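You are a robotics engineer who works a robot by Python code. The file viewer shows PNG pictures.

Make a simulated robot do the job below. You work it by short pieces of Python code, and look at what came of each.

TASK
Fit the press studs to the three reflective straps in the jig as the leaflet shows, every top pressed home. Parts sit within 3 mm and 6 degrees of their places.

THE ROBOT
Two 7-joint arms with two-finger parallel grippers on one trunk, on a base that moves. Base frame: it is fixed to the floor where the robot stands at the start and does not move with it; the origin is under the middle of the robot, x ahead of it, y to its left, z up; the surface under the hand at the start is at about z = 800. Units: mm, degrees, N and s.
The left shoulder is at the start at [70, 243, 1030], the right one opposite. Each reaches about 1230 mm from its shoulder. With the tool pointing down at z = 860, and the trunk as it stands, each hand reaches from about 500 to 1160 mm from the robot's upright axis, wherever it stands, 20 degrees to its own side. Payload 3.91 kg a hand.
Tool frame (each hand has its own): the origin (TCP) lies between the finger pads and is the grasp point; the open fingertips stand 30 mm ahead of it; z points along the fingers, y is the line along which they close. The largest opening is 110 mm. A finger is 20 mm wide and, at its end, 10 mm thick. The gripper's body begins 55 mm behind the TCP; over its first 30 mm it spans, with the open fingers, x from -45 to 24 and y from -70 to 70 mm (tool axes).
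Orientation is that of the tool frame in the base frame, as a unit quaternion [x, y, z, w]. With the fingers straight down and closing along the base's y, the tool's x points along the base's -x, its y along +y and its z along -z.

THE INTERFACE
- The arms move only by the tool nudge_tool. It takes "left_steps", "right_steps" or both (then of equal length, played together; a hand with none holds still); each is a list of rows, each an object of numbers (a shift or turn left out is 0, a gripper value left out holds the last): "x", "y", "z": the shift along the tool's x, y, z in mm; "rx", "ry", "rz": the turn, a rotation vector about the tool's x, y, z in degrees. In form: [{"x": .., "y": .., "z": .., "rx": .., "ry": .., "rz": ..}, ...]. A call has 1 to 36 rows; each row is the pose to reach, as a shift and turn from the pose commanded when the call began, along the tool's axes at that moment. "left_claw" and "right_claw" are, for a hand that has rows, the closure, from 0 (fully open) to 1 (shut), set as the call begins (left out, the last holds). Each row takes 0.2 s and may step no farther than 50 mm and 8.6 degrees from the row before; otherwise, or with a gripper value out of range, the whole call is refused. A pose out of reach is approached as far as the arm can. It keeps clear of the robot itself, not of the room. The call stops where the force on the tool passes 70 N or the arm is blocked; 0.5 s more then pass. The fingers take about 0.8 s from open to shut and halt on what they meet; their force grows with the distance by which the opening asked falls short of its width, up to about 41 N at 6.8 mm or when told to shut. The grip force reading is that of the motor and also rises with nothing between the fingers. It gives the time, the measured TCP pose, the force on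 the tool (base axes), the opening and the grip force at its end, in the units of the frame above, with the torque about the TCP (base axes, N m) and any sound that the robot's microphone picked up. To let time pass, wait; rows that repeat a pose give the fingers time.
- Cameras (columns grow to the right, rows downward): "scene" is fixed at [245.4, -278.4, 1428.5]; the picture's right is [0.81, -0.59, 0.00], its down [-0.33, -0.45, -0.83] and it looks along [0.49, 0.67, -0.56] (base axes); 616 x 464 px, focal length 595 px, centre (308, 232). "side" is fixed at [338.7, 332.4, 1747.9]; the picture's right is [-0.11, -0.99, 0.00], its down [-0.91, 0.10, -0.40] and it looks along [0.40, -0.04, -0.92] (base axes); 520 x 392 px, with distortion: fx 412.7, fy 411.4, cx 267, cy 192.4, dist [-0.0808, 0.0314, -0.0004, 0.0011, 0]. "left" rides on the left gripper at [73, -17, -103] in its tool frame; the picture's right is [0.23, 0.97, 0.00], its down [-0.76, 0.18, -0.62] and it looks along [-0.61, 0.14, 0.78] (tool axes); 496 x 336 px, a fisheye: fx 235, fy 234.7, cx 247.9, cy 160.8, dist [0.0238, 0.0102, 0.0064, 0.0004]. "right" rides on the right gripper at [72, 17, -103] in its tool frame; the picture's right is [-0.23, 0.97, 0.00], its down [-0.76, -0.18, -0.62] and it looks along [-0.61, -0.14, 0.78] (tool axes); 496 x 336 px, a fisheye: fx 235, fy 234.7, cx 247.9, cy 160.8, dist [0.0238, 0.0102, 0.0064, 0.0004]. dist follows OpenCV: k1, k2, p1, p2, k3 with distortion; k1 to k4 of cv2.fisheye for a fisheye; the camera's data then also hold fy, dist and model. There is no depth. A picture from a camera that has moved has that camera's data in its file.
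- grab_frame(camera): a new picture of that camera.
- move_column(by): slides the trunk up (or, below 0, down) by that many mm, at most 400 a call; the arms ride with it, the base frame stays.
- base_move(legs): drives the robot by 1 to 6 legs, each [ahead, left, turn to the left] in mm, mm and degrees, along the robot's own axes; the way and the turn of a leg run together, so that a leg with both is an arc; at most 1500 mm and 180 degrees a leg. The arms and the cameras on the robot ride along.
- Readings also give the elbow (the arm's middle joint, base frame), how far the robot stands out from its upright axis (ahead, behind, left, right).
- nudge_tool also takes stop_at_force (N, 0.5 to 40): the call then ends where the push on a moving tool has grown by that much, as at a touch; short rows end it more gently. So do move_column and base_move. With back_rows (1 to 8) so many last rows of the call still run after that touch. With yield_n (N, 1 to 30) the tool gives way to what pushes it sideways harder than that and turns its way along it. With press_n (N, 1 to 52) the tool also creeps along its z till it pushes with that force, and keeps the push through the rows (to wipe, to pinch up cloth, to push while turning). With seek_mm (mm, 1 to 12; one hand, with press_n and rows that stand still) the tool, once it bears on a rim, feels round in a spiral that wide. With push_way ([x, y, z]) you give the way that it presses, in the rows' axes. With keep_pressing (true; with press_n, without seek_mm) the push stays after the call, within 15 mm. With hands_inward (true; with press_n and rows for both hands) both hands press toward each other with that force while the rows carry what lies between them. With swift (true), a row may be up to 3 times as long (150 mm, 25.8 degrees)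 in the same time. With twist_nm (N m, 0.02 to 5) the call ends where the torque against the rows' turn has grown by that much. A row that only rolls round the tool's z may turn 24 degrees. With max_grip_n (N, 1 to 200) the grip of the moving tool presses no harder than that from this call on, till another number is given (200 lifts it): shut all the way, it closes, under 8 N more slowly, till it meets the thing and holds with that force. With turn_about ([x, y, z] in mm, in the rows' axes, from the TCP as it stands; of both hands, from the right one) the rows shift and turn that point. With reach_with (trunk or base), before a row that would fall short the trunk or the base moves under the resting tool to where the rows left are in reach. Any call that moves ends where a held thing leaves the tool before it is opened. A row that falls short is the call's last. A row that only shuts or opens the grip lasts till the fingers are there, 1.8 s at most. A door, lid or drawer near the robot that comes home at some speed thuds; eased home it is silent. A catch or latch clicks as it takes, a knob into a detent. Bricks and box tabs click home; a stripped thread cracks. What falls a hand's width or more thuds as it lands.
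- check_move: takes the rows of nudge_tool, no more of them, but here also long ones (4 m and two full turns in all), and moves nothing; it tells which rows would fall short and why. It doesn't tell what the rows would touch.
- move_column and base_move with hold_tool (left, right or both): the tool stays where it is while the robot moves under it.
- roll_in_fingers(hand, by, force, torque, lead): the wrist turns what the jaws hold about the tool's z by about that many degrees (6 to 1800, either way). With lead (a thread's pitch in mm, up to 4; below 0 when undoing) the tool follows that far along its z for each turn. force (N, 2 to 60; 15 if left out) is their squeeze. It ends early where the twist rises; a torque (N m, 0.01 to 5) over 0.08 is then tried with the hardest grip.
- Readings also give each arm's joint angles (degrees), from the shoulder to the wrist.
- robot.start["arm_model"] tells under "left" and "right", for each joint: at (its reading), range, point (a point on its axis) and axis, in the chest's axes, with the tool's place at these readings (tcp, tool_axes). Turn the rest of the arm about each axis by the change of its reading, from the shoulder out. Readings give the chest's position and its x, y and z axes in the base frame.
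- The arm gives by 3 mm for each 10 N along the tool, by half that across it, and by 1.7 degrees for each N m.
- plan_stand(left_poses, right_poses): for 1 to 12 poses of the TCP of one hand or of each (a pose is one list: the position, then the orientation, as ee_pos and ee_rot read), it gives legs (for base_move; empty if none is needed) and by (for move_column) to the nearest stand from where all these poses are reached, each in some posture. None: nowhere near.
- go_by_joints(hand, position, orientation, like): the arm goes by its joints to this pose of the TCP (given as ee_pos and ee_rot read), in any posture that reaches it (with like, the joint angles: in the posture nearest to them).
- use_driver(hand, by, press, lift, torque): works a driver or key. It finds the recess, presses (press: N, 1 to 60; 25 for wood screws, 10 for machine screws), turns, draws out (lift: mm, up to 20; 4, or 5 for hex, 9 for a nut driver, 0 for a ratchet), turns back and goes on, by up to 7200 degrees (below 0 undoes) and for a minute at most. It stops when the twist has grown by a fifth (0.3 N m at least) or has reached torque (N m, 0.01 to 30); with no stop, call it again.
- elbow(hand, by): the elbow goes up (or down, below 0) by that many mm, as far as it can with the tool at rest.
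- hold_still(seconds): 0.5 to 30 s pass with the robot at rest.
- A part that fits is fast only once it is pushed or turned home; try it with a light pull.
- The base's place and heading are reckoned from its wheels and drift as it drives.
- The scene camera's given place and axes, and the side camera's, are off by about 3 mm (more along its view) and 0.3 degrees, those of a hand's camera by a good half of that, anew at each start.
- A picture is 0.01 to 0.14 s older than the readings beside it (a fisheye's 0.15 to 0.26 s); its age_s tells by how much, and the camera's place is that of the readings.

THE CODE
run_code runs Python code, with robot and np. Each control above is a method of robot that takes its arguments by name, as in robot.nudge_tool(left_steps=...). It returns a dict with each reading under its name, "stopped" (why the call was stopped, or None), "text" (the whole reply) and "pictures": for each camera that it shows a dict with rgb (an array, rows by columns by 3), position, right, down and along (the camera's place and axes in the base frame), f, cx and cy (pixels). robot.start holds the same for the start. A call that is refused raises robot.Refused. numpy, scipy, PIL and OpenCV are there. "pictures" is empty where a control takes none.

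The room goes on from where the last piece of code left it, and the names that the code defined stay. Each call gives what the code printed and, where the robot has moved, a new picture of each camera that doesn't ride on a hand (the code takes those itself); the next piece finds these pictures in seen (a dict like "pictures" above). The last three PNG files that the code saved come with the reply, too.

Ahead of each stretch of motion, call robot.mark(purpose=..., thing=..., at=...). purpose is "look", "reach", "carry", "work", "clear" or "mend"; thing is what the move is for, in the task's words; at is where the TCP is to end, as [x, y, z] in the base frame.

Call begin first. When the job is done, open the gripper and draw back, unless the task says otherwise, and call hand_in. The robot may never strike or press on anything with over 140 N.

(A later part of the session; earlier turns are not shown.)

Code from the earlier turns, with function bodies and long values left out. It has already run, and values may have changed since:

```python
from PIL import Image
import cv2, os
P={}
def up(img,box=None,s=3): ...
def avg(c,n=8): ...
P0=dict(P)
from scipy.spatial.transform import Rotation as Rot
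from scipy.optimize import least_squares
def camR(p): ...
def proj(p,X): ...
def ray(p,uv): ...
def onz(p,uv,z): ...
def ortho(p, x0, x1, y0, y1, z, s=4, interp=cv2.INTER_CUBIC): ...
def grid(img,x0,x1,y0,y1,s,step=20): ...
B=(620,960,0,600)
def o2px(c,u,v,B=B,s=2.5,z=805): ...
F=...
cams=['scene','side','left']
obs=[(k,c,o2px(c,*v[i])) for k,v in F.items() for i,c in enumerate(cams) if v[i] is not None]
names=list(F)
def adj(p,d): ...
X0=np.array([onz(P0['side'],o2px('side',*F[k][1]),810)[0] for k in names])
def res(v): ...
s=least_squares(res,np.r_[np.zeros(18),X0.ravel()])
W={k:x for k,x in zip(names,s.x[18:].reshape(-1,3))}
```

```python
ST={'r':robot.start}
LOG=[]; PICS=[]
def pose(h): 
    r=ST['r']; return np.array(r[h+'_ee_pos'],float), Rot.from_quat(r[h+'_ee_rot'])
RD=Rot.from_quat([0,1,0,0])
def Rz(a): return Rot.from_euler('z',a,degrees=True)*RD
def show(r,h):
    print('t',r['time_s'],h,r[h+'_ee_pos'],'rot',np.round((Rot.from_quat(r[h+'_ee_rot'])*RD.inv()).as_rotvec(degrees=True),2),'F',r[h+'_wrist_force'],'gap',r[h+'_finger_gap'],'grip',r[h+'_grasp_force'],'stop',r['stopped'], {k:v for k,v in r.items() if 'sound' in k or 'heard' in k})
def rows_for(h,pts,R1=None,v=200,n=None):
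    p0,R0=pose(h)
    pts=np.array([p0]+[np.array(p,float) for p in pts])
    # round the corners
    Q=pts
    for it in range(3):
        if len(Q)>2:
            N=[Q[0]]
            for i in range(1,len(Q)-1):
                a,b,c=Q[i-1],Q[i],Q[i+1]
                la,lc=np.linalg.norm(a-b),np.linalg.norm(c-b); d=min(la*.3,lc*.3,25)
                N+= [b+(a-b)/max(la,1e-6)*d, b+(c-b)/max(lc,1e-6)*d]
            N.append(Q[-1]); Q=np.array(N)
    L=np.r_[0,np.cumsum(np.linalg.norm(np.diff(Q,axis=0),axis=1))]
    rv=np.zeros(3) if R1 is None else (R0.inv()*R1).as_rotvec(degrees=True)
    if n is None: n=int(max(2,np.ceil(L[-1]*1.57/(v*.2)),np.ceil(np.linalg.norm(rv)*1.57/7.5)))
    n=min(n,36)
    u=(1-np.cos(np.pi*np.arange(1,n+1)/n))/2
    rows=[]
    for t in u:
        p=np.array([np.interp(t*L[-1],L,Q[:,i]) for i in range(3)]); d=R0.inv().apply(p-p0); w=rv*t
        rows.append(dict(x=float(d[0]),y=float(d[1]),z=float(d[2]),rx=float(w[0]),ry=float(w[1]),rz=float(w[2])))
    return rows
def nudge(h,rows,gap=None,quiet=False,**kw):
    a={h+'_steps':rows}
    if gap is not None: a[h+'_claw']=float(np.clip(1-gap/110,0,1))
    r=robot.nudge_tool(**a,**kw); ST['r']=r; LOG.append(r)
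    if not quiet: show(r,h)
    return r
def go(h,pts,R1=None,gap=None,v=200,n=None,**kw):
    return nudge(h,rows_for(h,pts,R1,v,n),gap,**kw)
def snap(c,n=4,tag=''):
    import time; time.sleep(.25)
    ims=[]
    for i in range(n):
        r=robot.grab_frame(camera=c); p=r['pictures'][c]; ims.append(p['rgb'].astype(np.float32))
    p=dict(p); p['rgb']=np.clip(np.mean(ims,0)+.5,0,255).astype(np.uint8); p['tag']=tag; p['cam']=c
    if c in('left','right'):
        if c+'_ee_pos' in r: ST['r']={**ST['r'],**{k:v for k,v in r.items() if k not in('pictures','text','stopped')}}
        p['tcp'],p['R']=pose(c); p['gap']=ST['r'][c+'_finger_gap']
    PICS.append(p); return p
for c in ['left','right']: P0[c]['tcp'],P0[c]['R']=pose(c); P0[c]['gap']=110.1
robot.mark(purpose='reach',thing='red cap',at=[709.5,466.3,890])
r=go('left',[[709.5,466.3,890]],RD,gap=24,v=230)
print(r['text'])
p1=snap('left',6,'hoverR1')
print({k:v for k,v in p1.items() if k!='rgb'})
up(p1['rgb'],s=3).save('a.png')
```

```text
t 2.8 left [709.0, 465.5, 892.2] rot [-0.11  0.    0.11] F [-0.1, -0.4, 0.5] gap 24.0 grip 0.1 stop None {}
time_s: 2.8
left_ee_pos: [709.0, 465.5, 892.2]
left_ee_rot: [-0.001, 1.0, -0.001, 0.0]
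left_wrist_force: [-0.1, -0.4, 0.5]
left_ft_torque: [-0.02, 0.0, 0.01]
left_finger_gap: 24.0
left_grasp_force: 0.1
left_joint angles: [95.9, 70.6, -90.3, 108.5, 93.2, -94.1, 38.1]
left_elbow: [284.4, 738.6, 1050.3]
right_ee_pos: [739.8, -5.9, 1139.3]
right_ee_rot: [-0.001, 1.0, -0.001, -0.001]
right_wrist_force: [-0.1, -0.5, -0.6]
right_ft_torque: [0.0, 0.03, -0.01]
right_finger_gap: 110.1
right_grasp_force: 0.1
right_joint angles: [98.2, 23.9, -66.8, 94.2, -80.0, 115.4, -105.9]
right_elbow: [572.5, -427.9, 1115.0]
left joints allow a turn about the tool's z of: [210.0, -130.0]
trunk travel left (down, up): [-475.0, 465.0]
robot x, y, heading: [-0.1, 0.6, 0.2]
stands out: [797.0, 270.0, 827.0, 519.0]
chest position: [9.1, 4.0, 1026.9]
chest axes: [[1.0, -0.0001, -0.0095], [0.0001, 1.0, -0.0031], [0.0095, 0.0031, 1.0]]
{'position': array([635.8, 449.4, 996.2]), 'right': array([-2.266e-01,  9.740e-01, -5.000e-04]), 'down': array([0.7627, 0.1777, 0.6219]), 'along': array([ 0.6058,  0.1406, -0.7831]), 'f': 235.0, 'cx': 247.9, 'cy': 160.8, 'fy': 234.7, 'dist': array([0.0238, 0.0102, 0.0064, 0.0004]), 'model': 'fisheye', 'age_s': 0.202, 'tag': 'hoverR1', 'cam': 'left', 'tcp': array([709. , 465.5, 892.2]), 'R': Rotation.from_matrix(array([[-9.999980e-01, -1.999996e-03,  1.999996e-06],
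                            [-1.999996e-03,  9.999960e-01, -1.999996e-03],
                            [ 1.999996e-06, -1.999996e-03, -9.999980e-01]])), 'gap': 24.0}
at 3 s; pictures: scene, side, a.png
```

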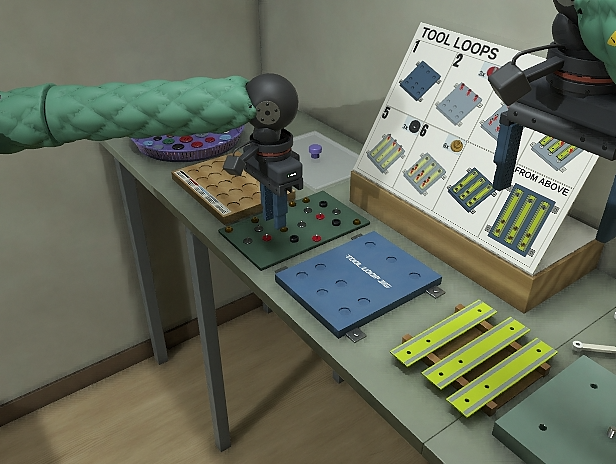

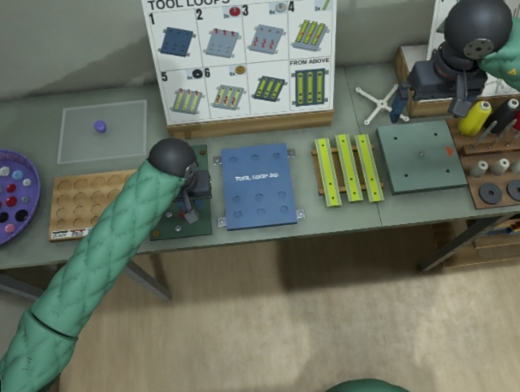

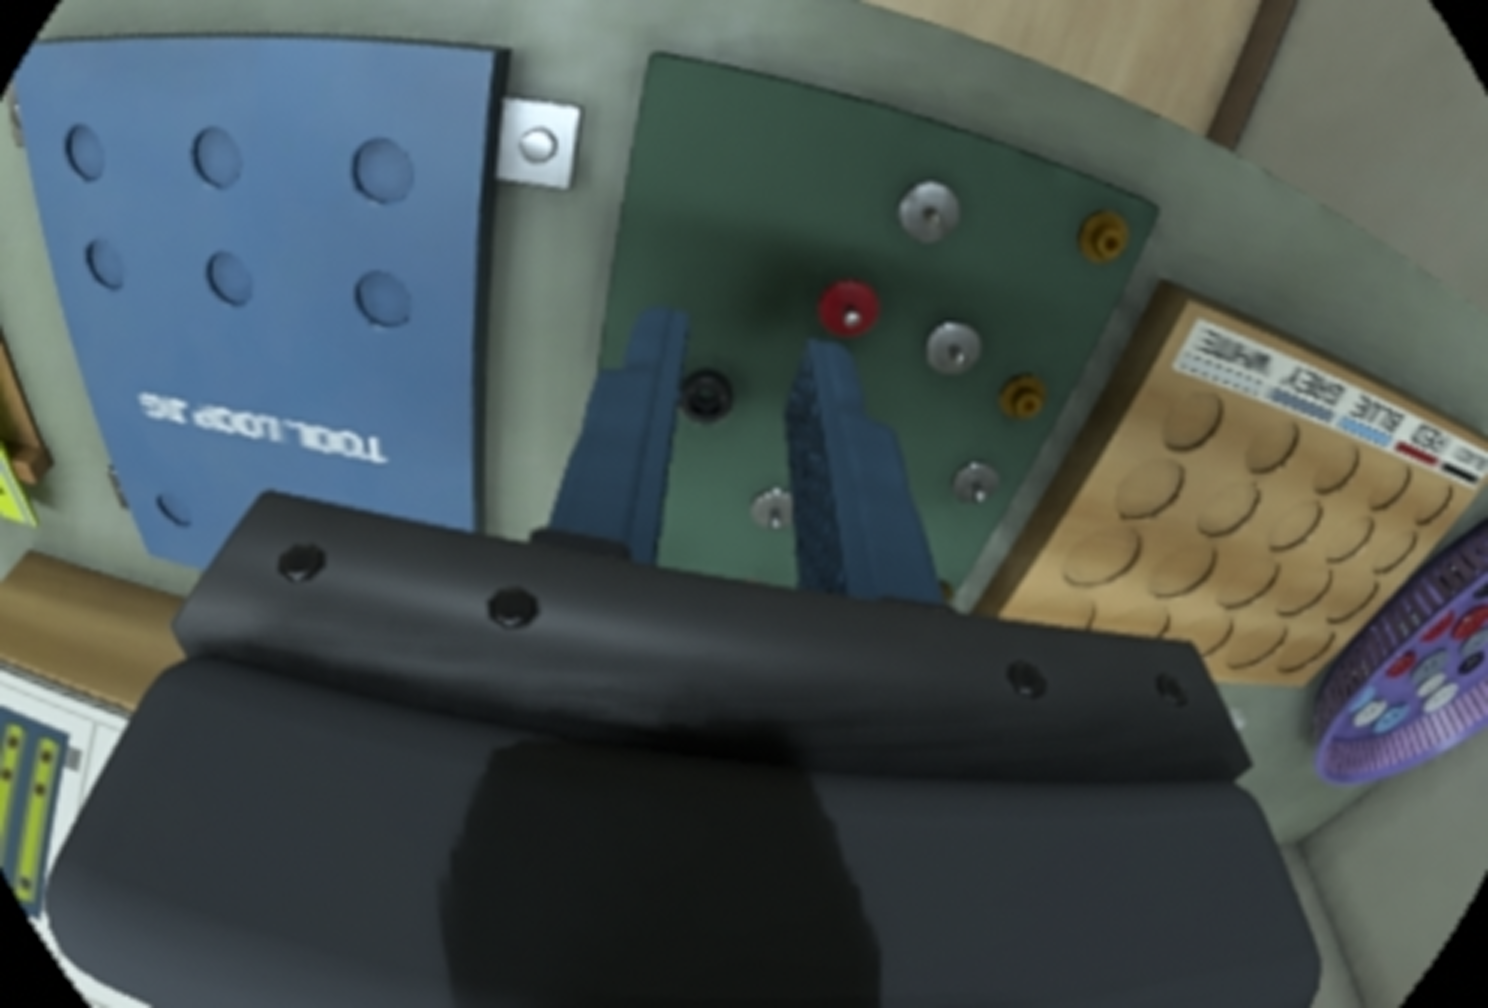

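```python
for i in range(3):
    r=robot.grab_frame(camera='left'); p=r['pictures']['left']
    print(r.keys()); print(r.get('left_ee_pos'),r.get('left_ee_rot'),p['position'],p['along'])
p1b=snap('left',16,'hoverR1')
B1=(650,810,420,590)
Image.fromarray(grid(ortho(p1b,*B1,809,7),*B1,7,10)).save('a.png')
up(p1b['rgb'],(195,50,385,190),8).save('b.png')
sc=avg('scene',8)
up(sc['rgb'],(235,165,335,255),12).save('c.png')
```

```text
dict_keys(['stopped', 'text', 'taken', 'pictures'])
None None [635.8 449.4 996.2] [ 0.6058  0.1406 -0.7831]
dict_keys(['stopped', 'text', 'taken', 'pictures'])
None None [635.8 449.4 996.2] [ 0.6058  0.1406 -0.7831]
dict_keys(['stopped', 'text', 'taken', 'pictures'])
None None [635.8 449.4 996.2] [ 0.6058  0.1406 -0.7831]
at 3 s; pictures: a.png, b.png, c.png
```

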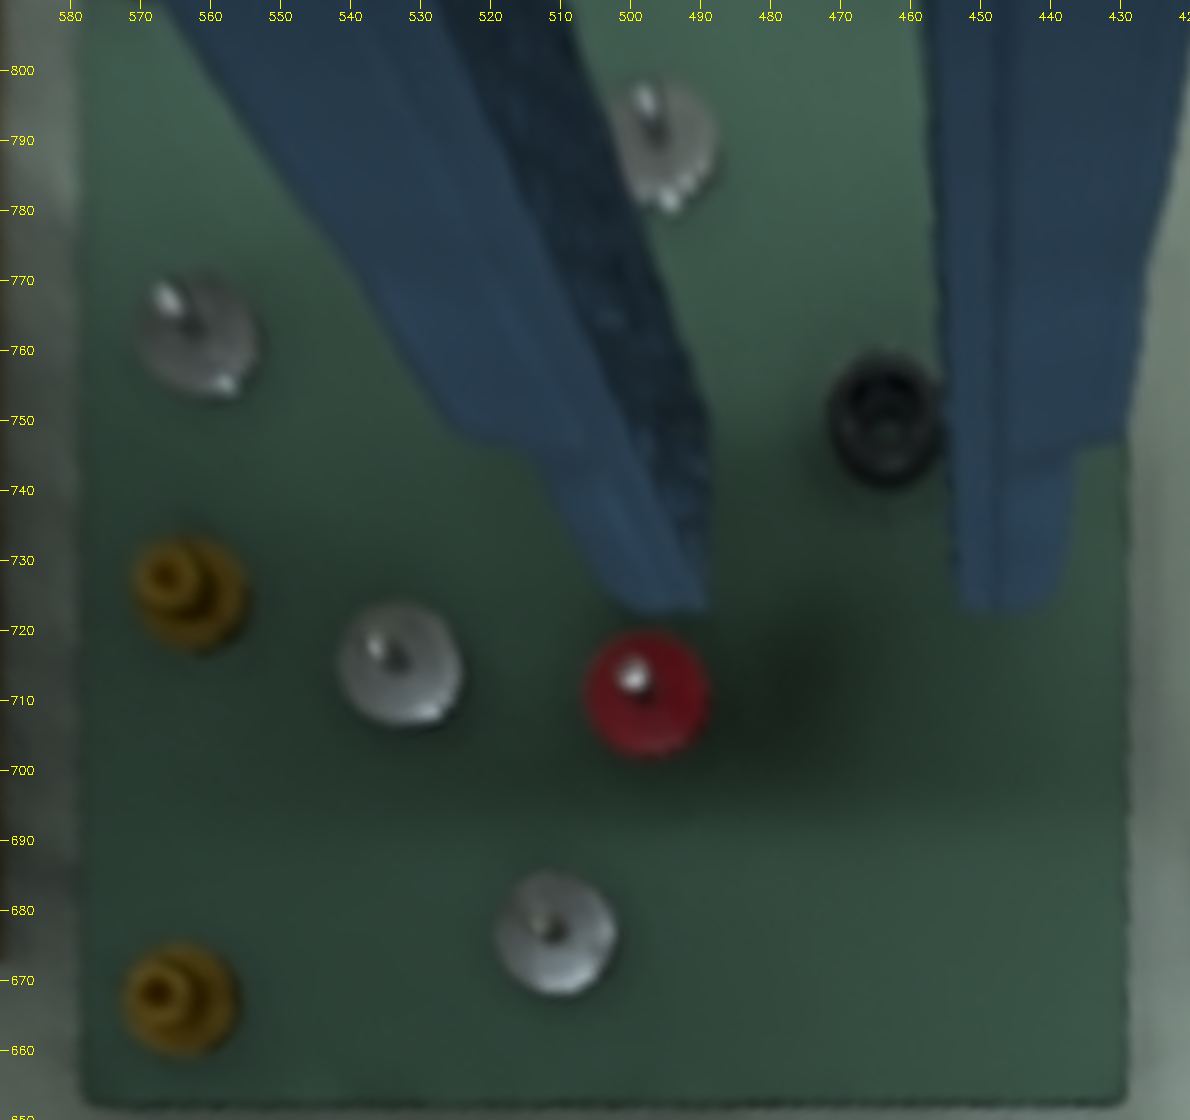

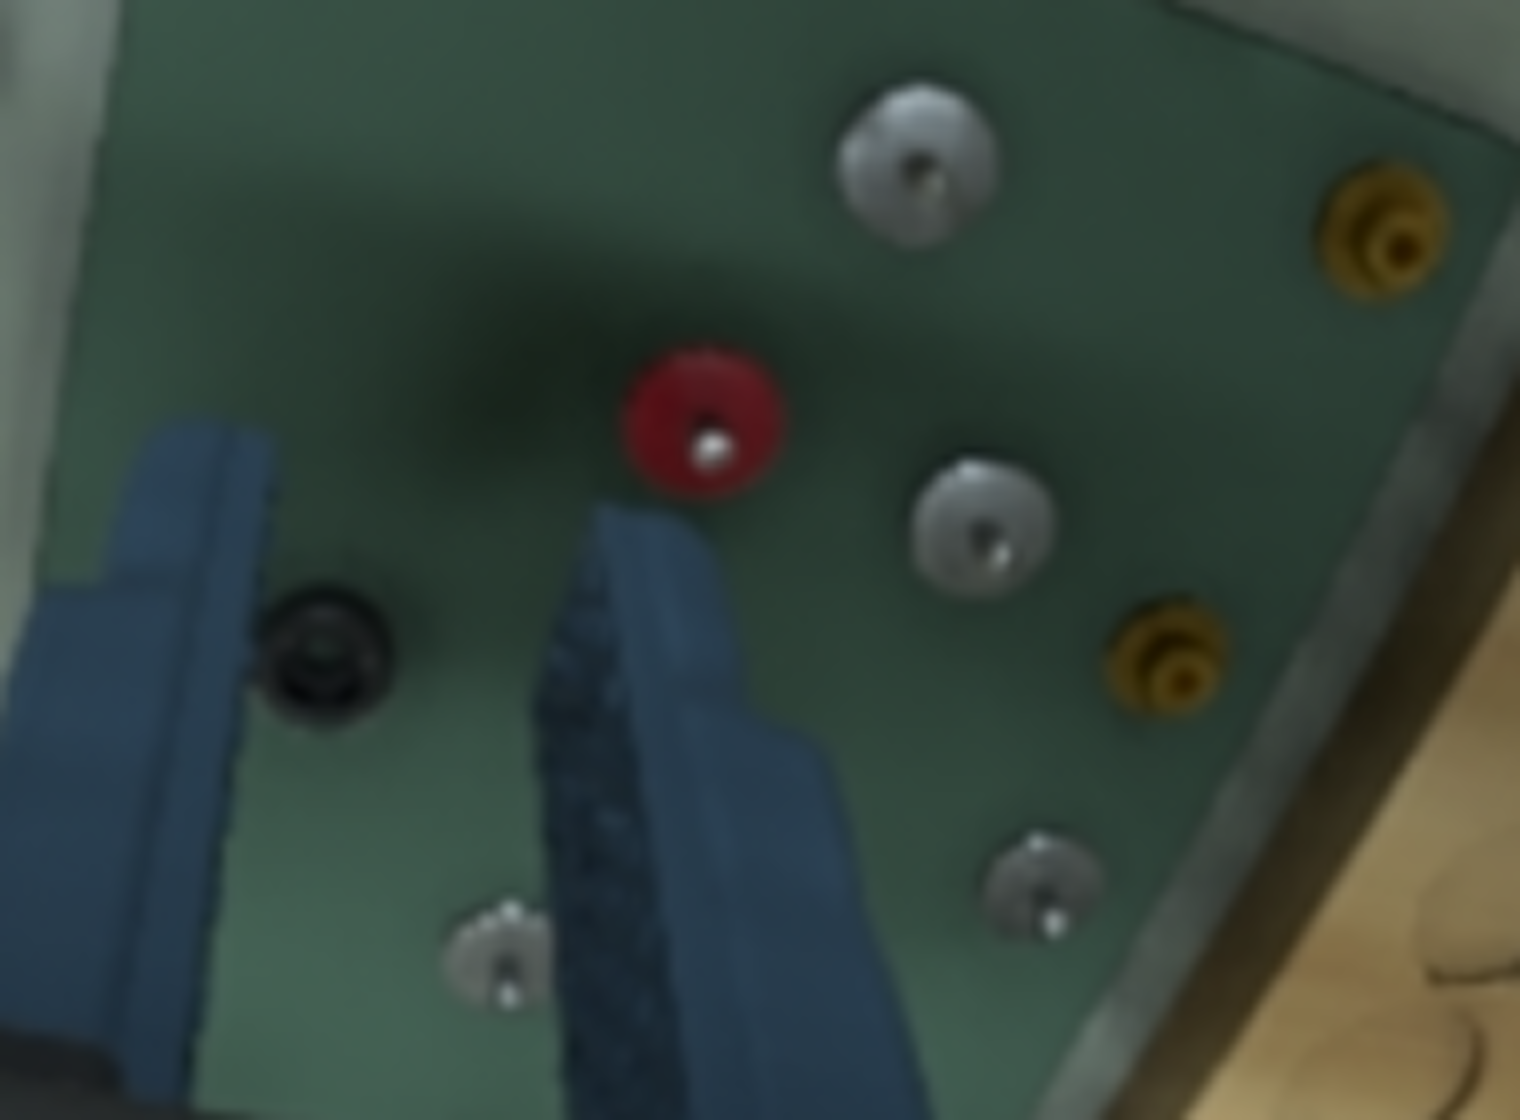

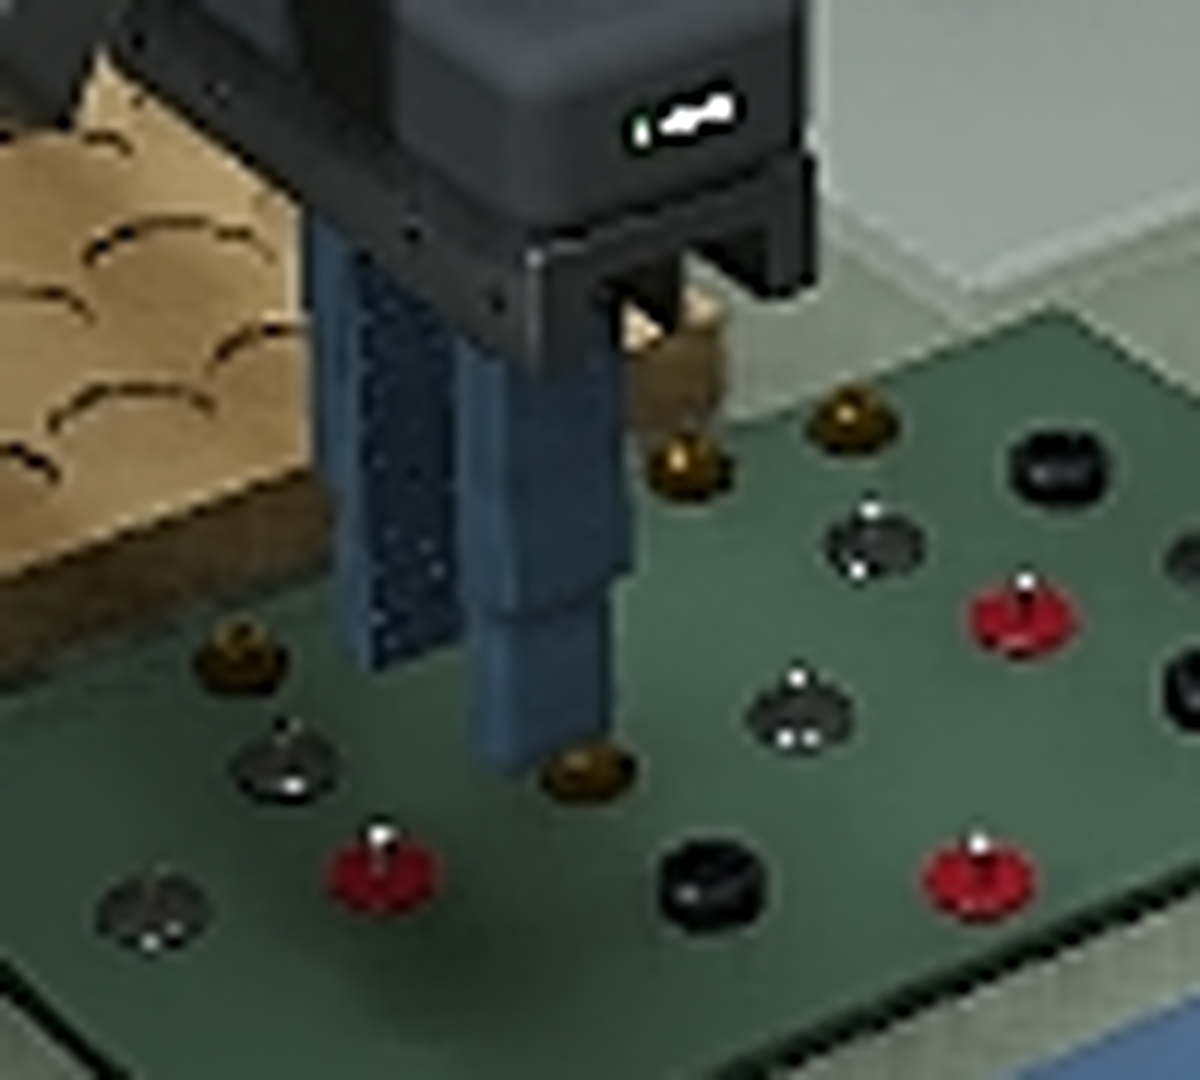

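```python
B2=(620,930,0,600)
a=grid(ortho(P0['scene'],*B2,809,2),*B2,2); b=grid(ortho(sc,*B2,809,2),*B2,2)
Image.fromarray(np.vstack([a,b])).save('a.png')
d=np.abs(sc['rgb'].astype(int)-P0['scene']['rgb'].astype(int)).max(2)
up(np.clip(d*3,0,255).astype(np.uint8),s=2).save('b.png')
print(robot.grab_frame(camera='left')['text'])
```

```text
taken
at 3 s; pictures: a.png, b.png
```

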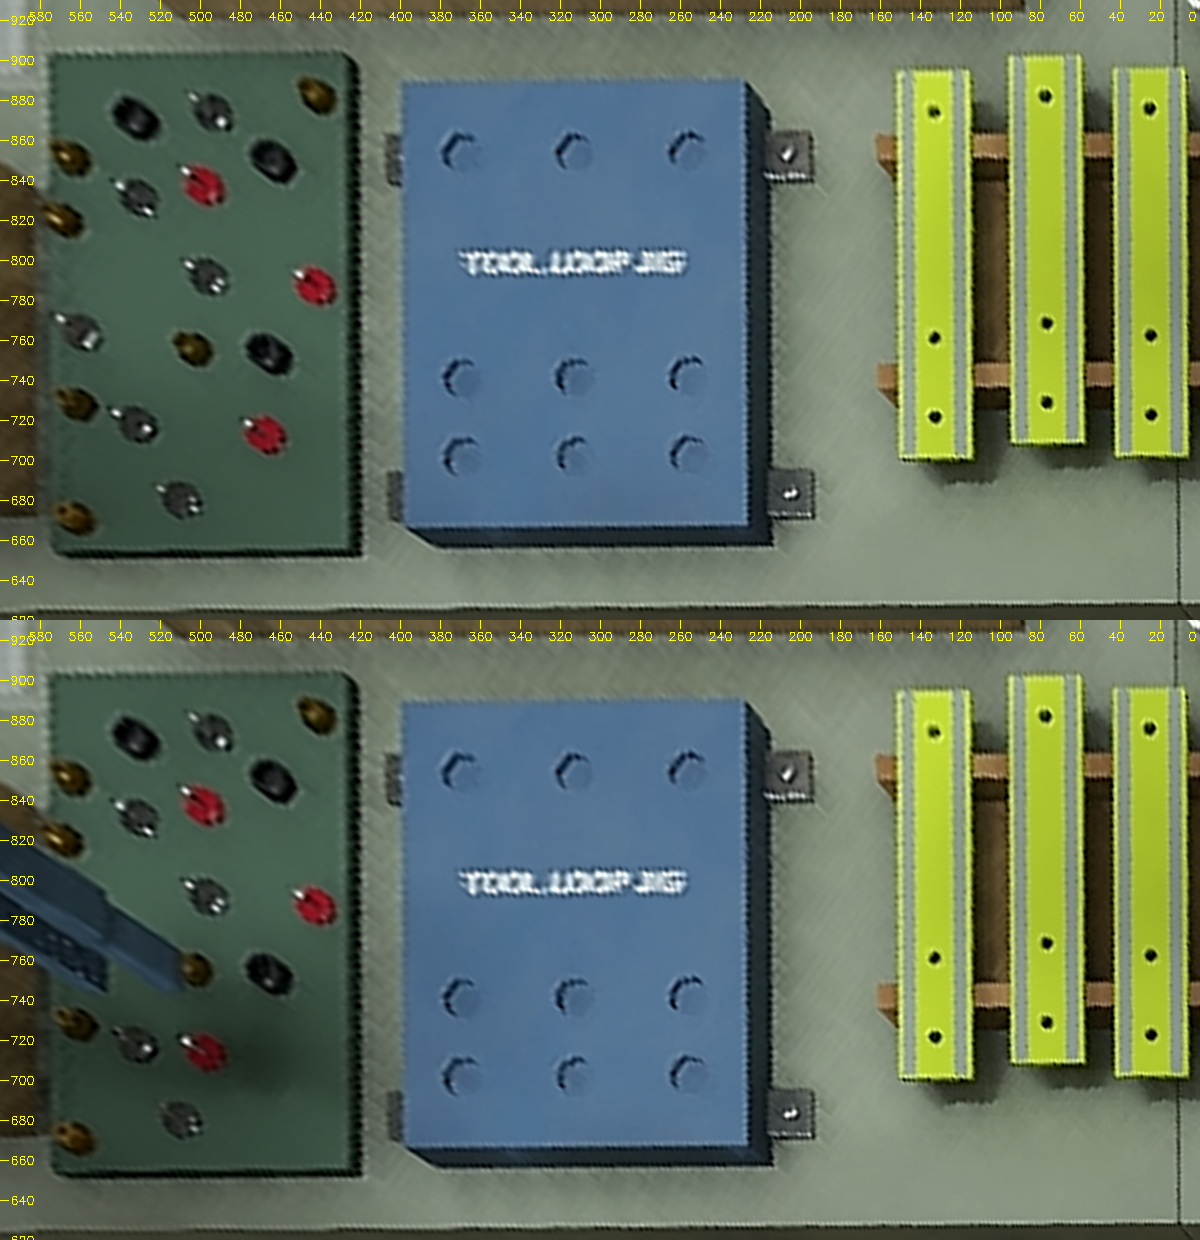

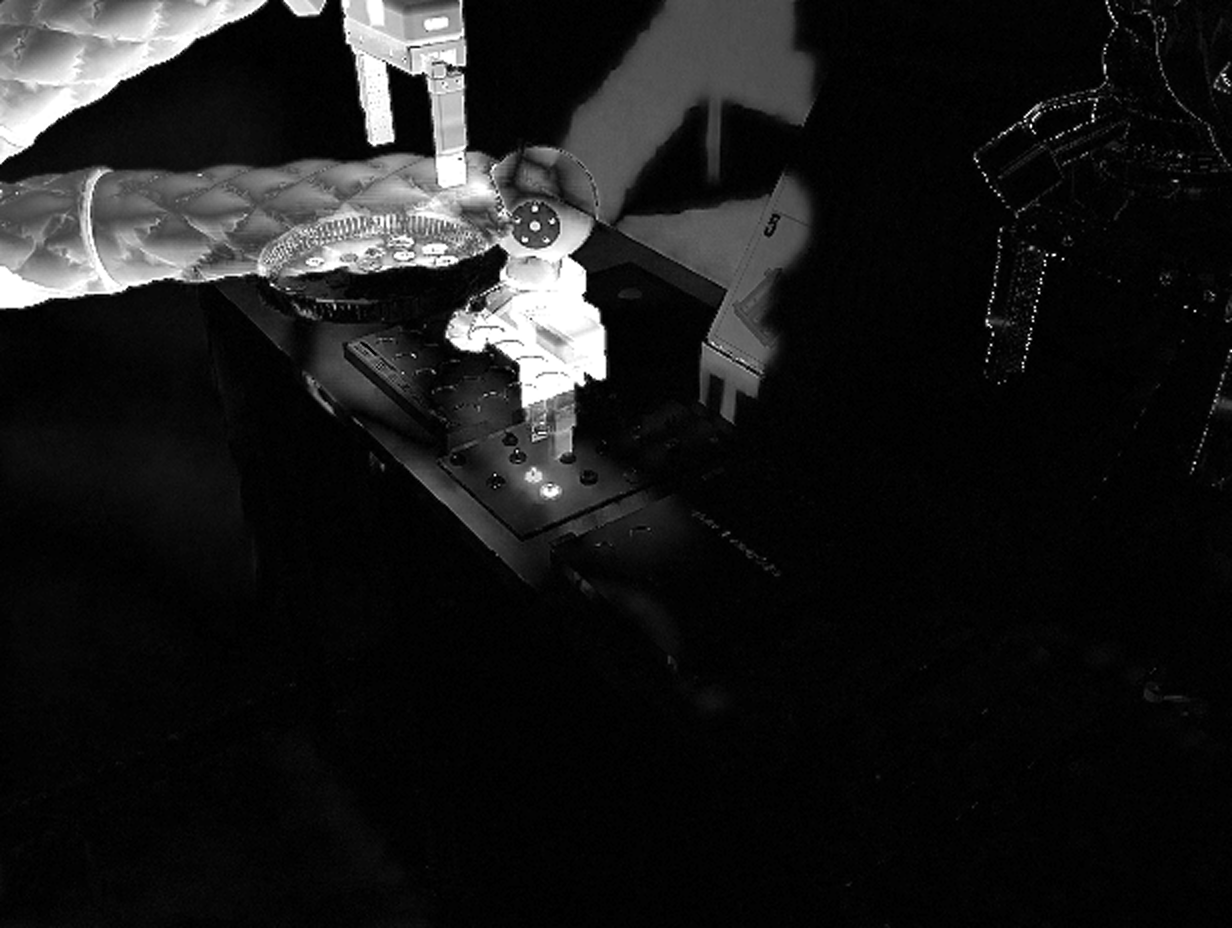

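```python
pr=robot.grab_frame(camera='right')['pictures']['right']; print(pr['position'],pr['along'],P0['right']['position'],P0['right']['along'])
def caminfo(p):
    return p['R'].inv().apply(p['position']-p['tcp']), p['R'].inv().apply(camR(p))
print(caminfo(P0['left'])); print(caminfo(p1b)); print(caminfo(P0['right']))
def toolcam(p,pos,axes):
    q=dict(p); q['position']=np.array(pos,float); q['right'],q['down'],q['along']=axes; return q
def overlay(p,q,segs,box,s):
    im=np.array(up(p['rgb'],box,s))
    im=np.clip((im/255.)**.7*255,0,255).astype(np.uint8)
    for a,b in segs:
        uv=proj(q,np.linspace(a,b,12)); uv=((uv+.5-box[:2])*s-.5)
        cv2.polylines(im,[np.round(uv*16).astype(np.int32)],False,(255,255,0),1,cv2.LINE_AA,4)
    return Image.fromarray(im)
def fsegs(g):
    S=[]
    for sg in(-1,1):
        y=sg*g/2; yo=sg*(g/2+10)
        S+=[([10,y,30],[10,y,-30]),([-10,y,30],[-10,y,-30]),([10,y,30],[-10,y,30]),([10,y,30],[10,yo,30]),([10,yo,30],[10,yo,0])]
    return S
q=toolcam(p1b,*caminfo(p1b))
overlay(p1b,q,fsegs(24),np.array((190,90,320,200)),10).save('a.png')
q0=toolcam(P0['left'],*caminfo(p1b))
overlay(P0['left'],q0,fsegs(110),np.array((90,80,390,215)),5).save('b.png')
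# post tips in the scene picture
for nm,(u,v),(u2,v2) in [('R1',(380,835),(383,875)),('R2',(978,843),(980,880)),('S4',(797,677),(800,716))]:
    a=onz(sc,[235+(u+.5)/12-.5,165+(v+.5)/12-.5],809)[0]; b=onz(sc,[235+(u2+.5)/12-.5,165+(v2+.5)/12-.5],809)[0]
    print(nm,b,np.linalg.norm(a-b)*(1428.5-809)/np.linalg.norm(a[:2]-sc['position'][:2]))
```

```text
[ 669.1   11.8 1243. ] [ 0.6047 -0.1452 -0.783 ] [ 669.    11.5 1243. ] [ 0.6055 -0.1443 -0.7826]
(array([  71.8,  -16.1, -105.2]), array([[ 2.28396627e-01,  9.73567926e-01,  6.89036539e-04],
       [-7.62013833e-01,  1.79206967e-01, -6.22269862e-01],
       [-6.05945459e-01,  1.41599282e-01,  7.82802493e-01]]))
(array([  73.23226154,  -16.16153548, -103.96773846]), array([[ 0.22464507,  0.97443952, -0.00149092],
       [-0.76302205,  0.17495331, -0.62224488],
       [-0.60607916,  0.14092185,  0.78282124]]))
(array([  70.76486587,   17.53412973, -103.73513413]), array([[-2.31255540e-01,  9.72893041e-01,  8.21503802e-05],
       [-7.61691394e-01, -1.81000621e-01, -6.22145478e-01],
       [-6.05266136e-01, -1.43937161e-01,  7.82901653e-01]]))
R1 [713.75870374 497.14878024 809.        ] 7.424667616187053
R2 [787.07450565 442.26373577 809.        ] 6.856535772828625
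S4 [791.36842486 495.88683922 809.        ] 7.372003102367432
at 3 s; pictures: a.png, b.png
```

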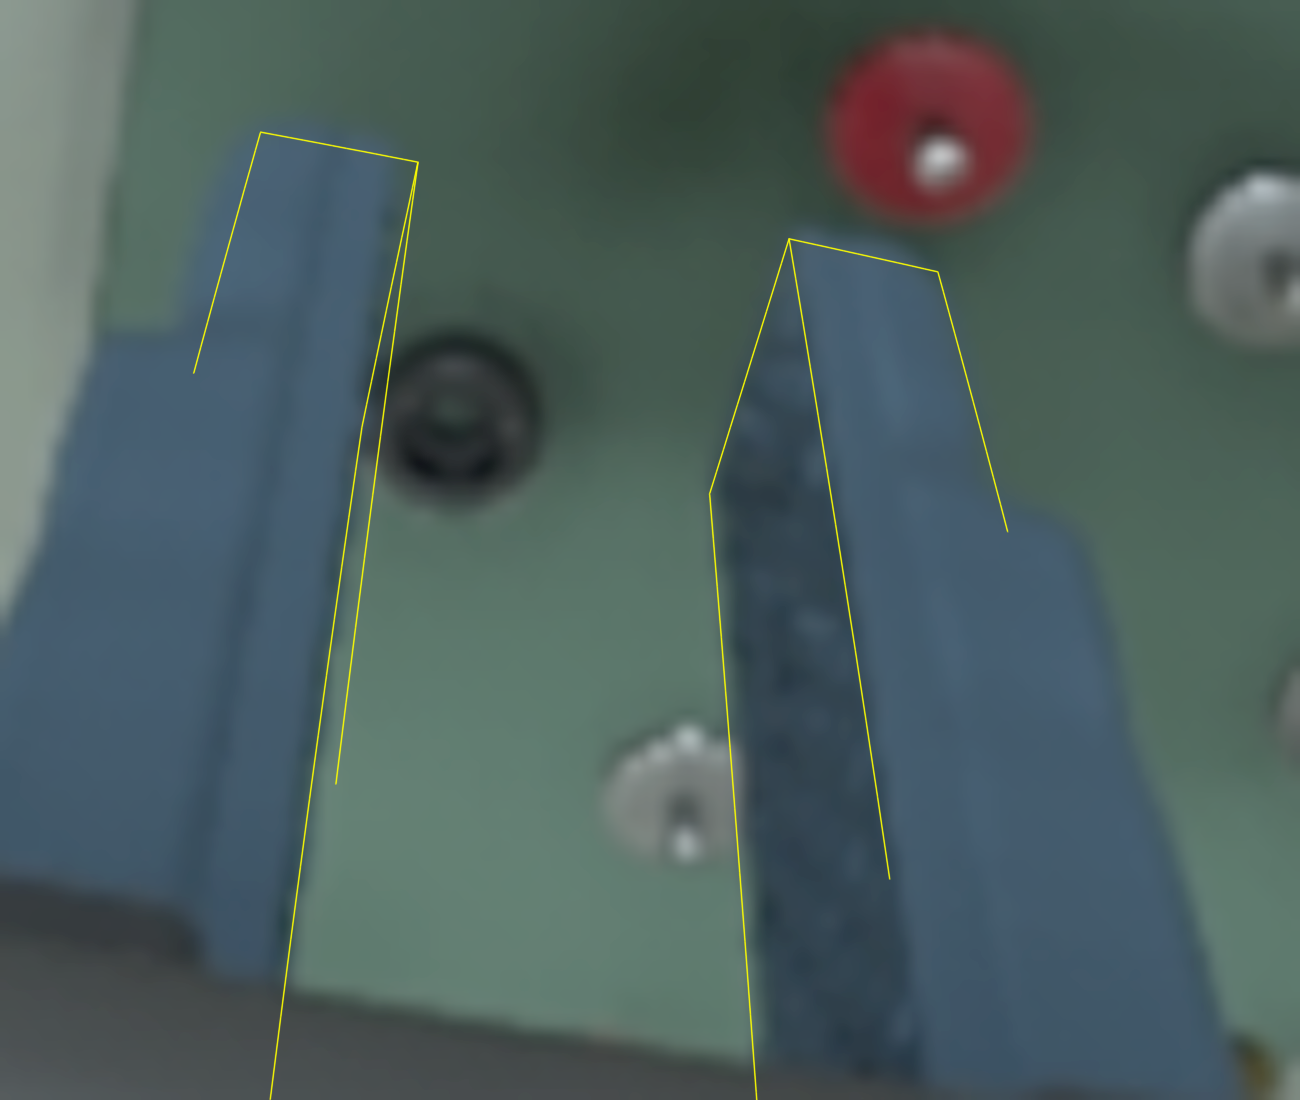

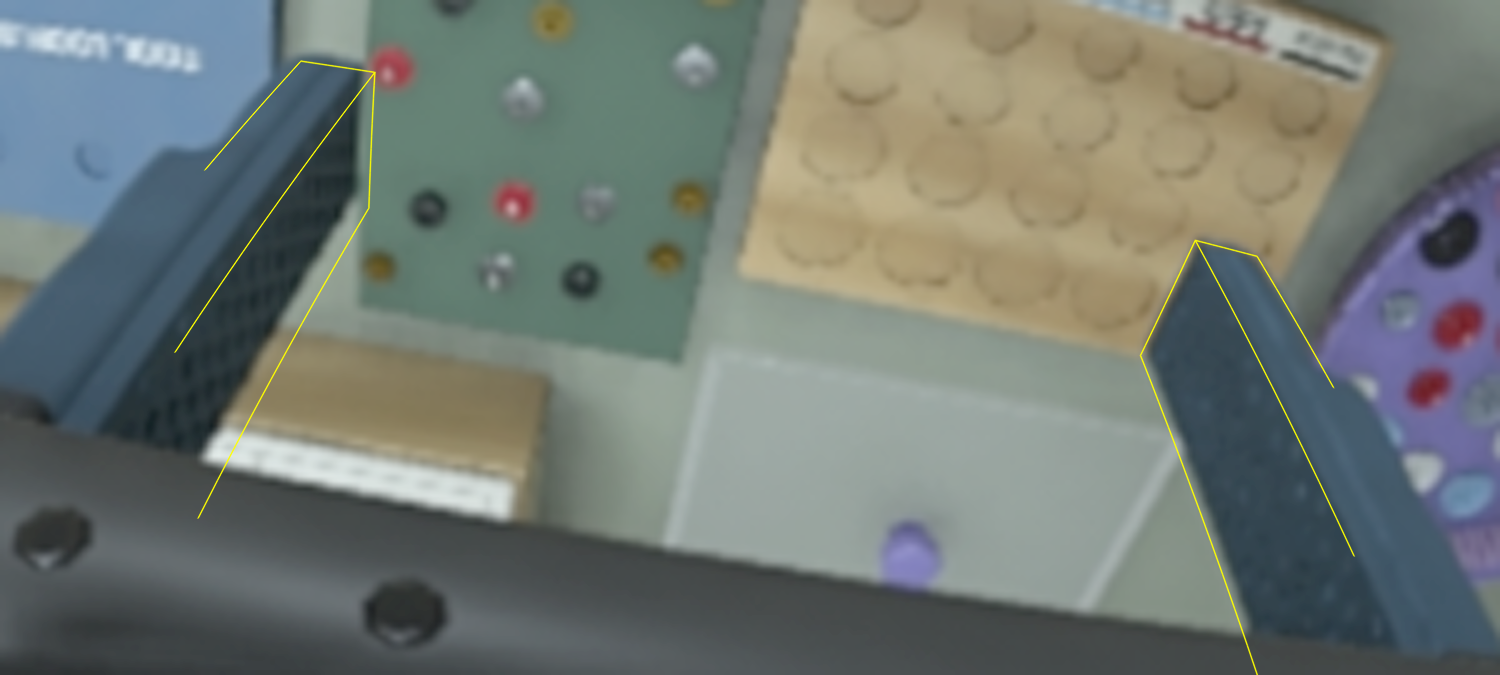

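```python
B3=(650,780,215,400)
im=ortho(p1b,*B3,817,7)
Image.fromarray(grid(im,*B3,7,10)).save('a.png')
B4=(650,900,215,400)
Image.fromarray(grid(ortho(sc,*B4,816,5),*B4,5,10)).save('b.png')
```

```text
at 3 s; pictures: a.png, b.png
```

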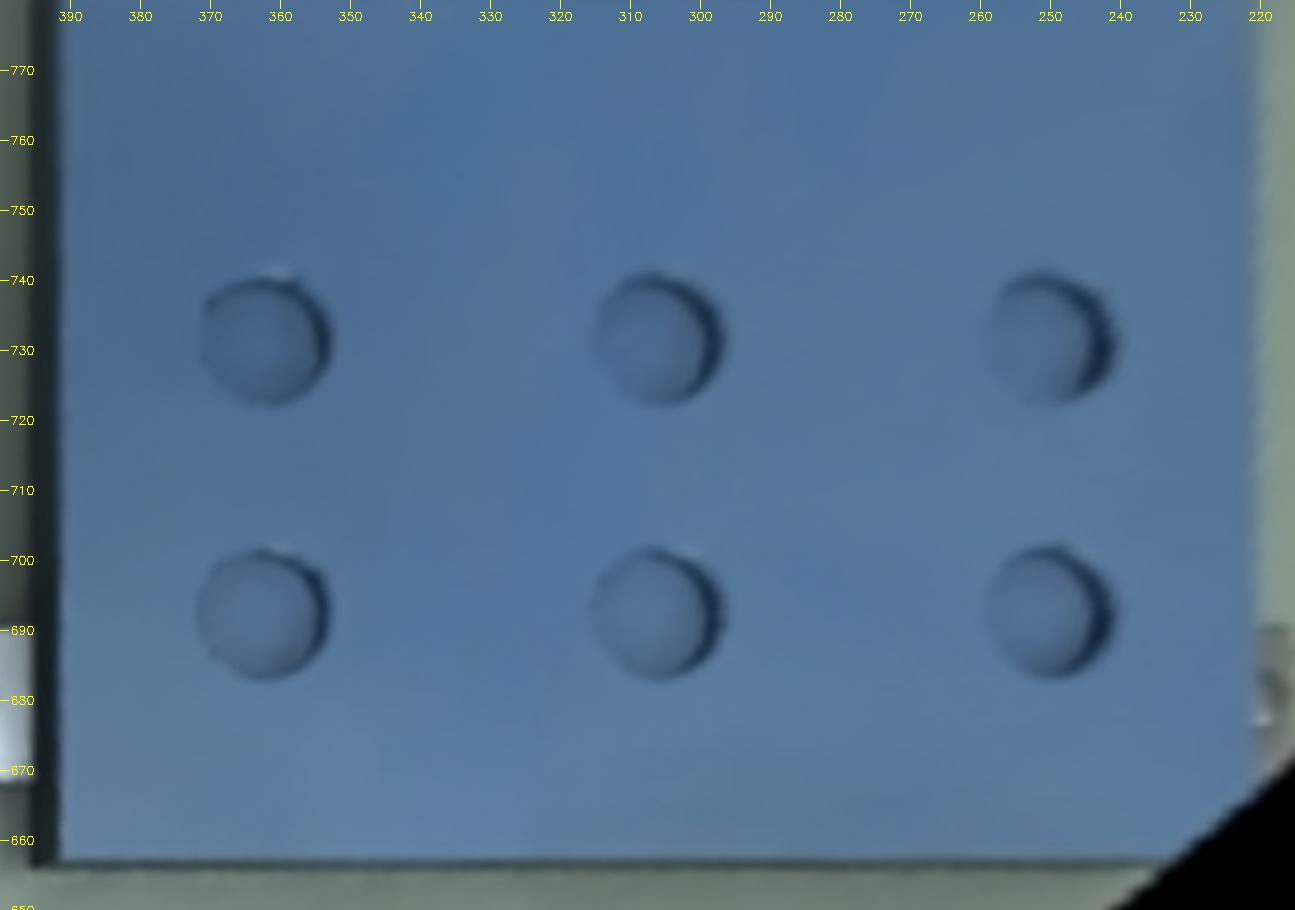

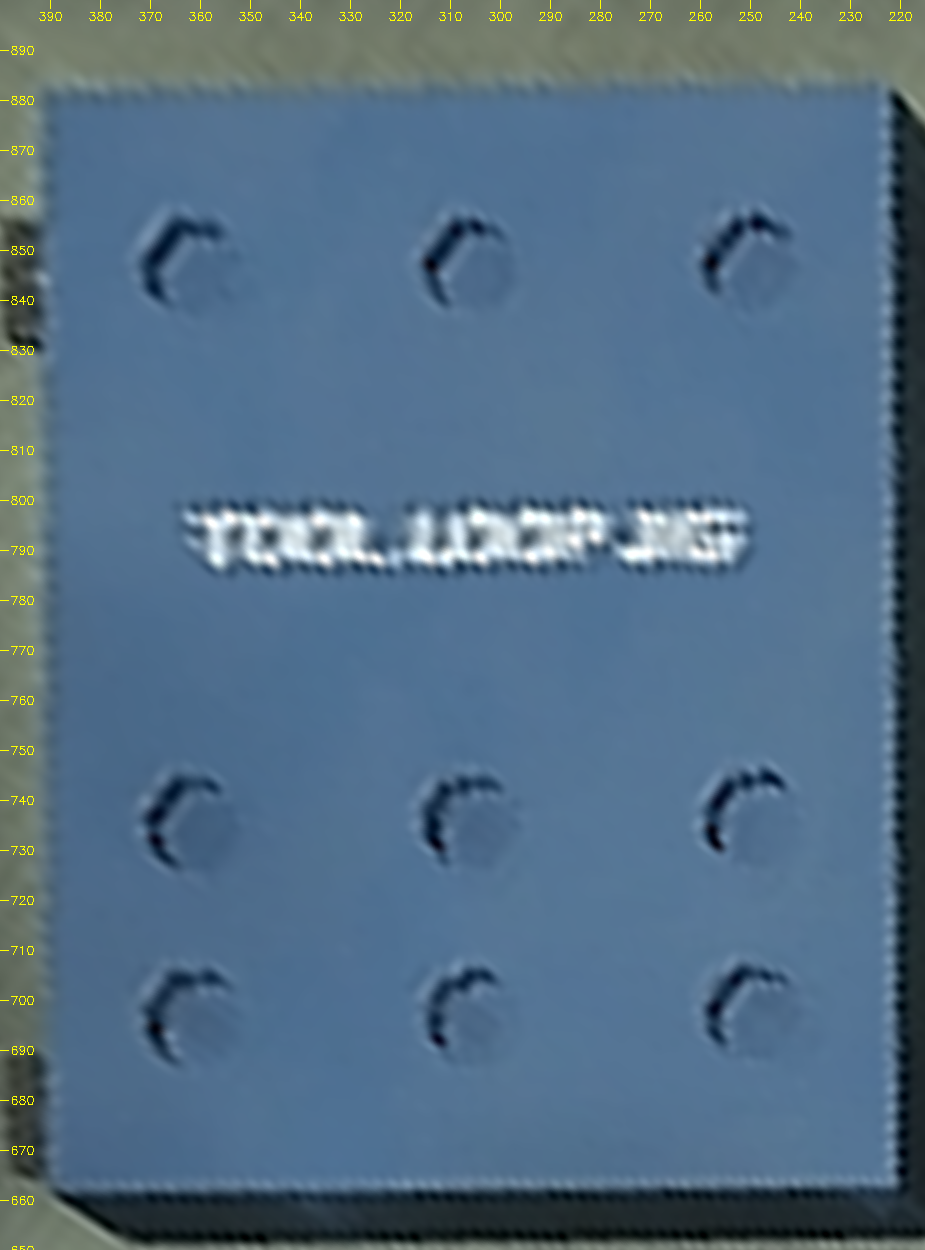

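```python
robot.mark(purpose='reach',thing='red cap',at=[715,497.4,856])
pa=pose('left')[0]
r=go('left',[[715,497.4,856]],RD,gap=13,v=100)
p2=snap('left',8,'preR1')
print(caminfo(p2)[0], p2['position']-p1b['position'], np.array([715,497.4,856])-pa, pose('left')[0]-pa)
up(p2['rgb'],s=3).save('a.png')
B1=(660,760,460,560)
Image.fromarray(grid(ortho(p2,*B1,811,10),*B1,10,10)).save('b.png')
```

```text
t 3.9 left [715.4, 497.4, 855.0] rot [0.11 0.   0.11] F [-0.3, -0.1, 0.6] gap 12.8 grip 0.0 stop None {}
[  73.63484333  -17.24333031 -104.73484333] [  6.   30.4 -36.5] [  6.   31.9 -36.2] [  6.4  31.9 -37.2]
at 4 s; pictures: scene, side, a.png, b.png
```

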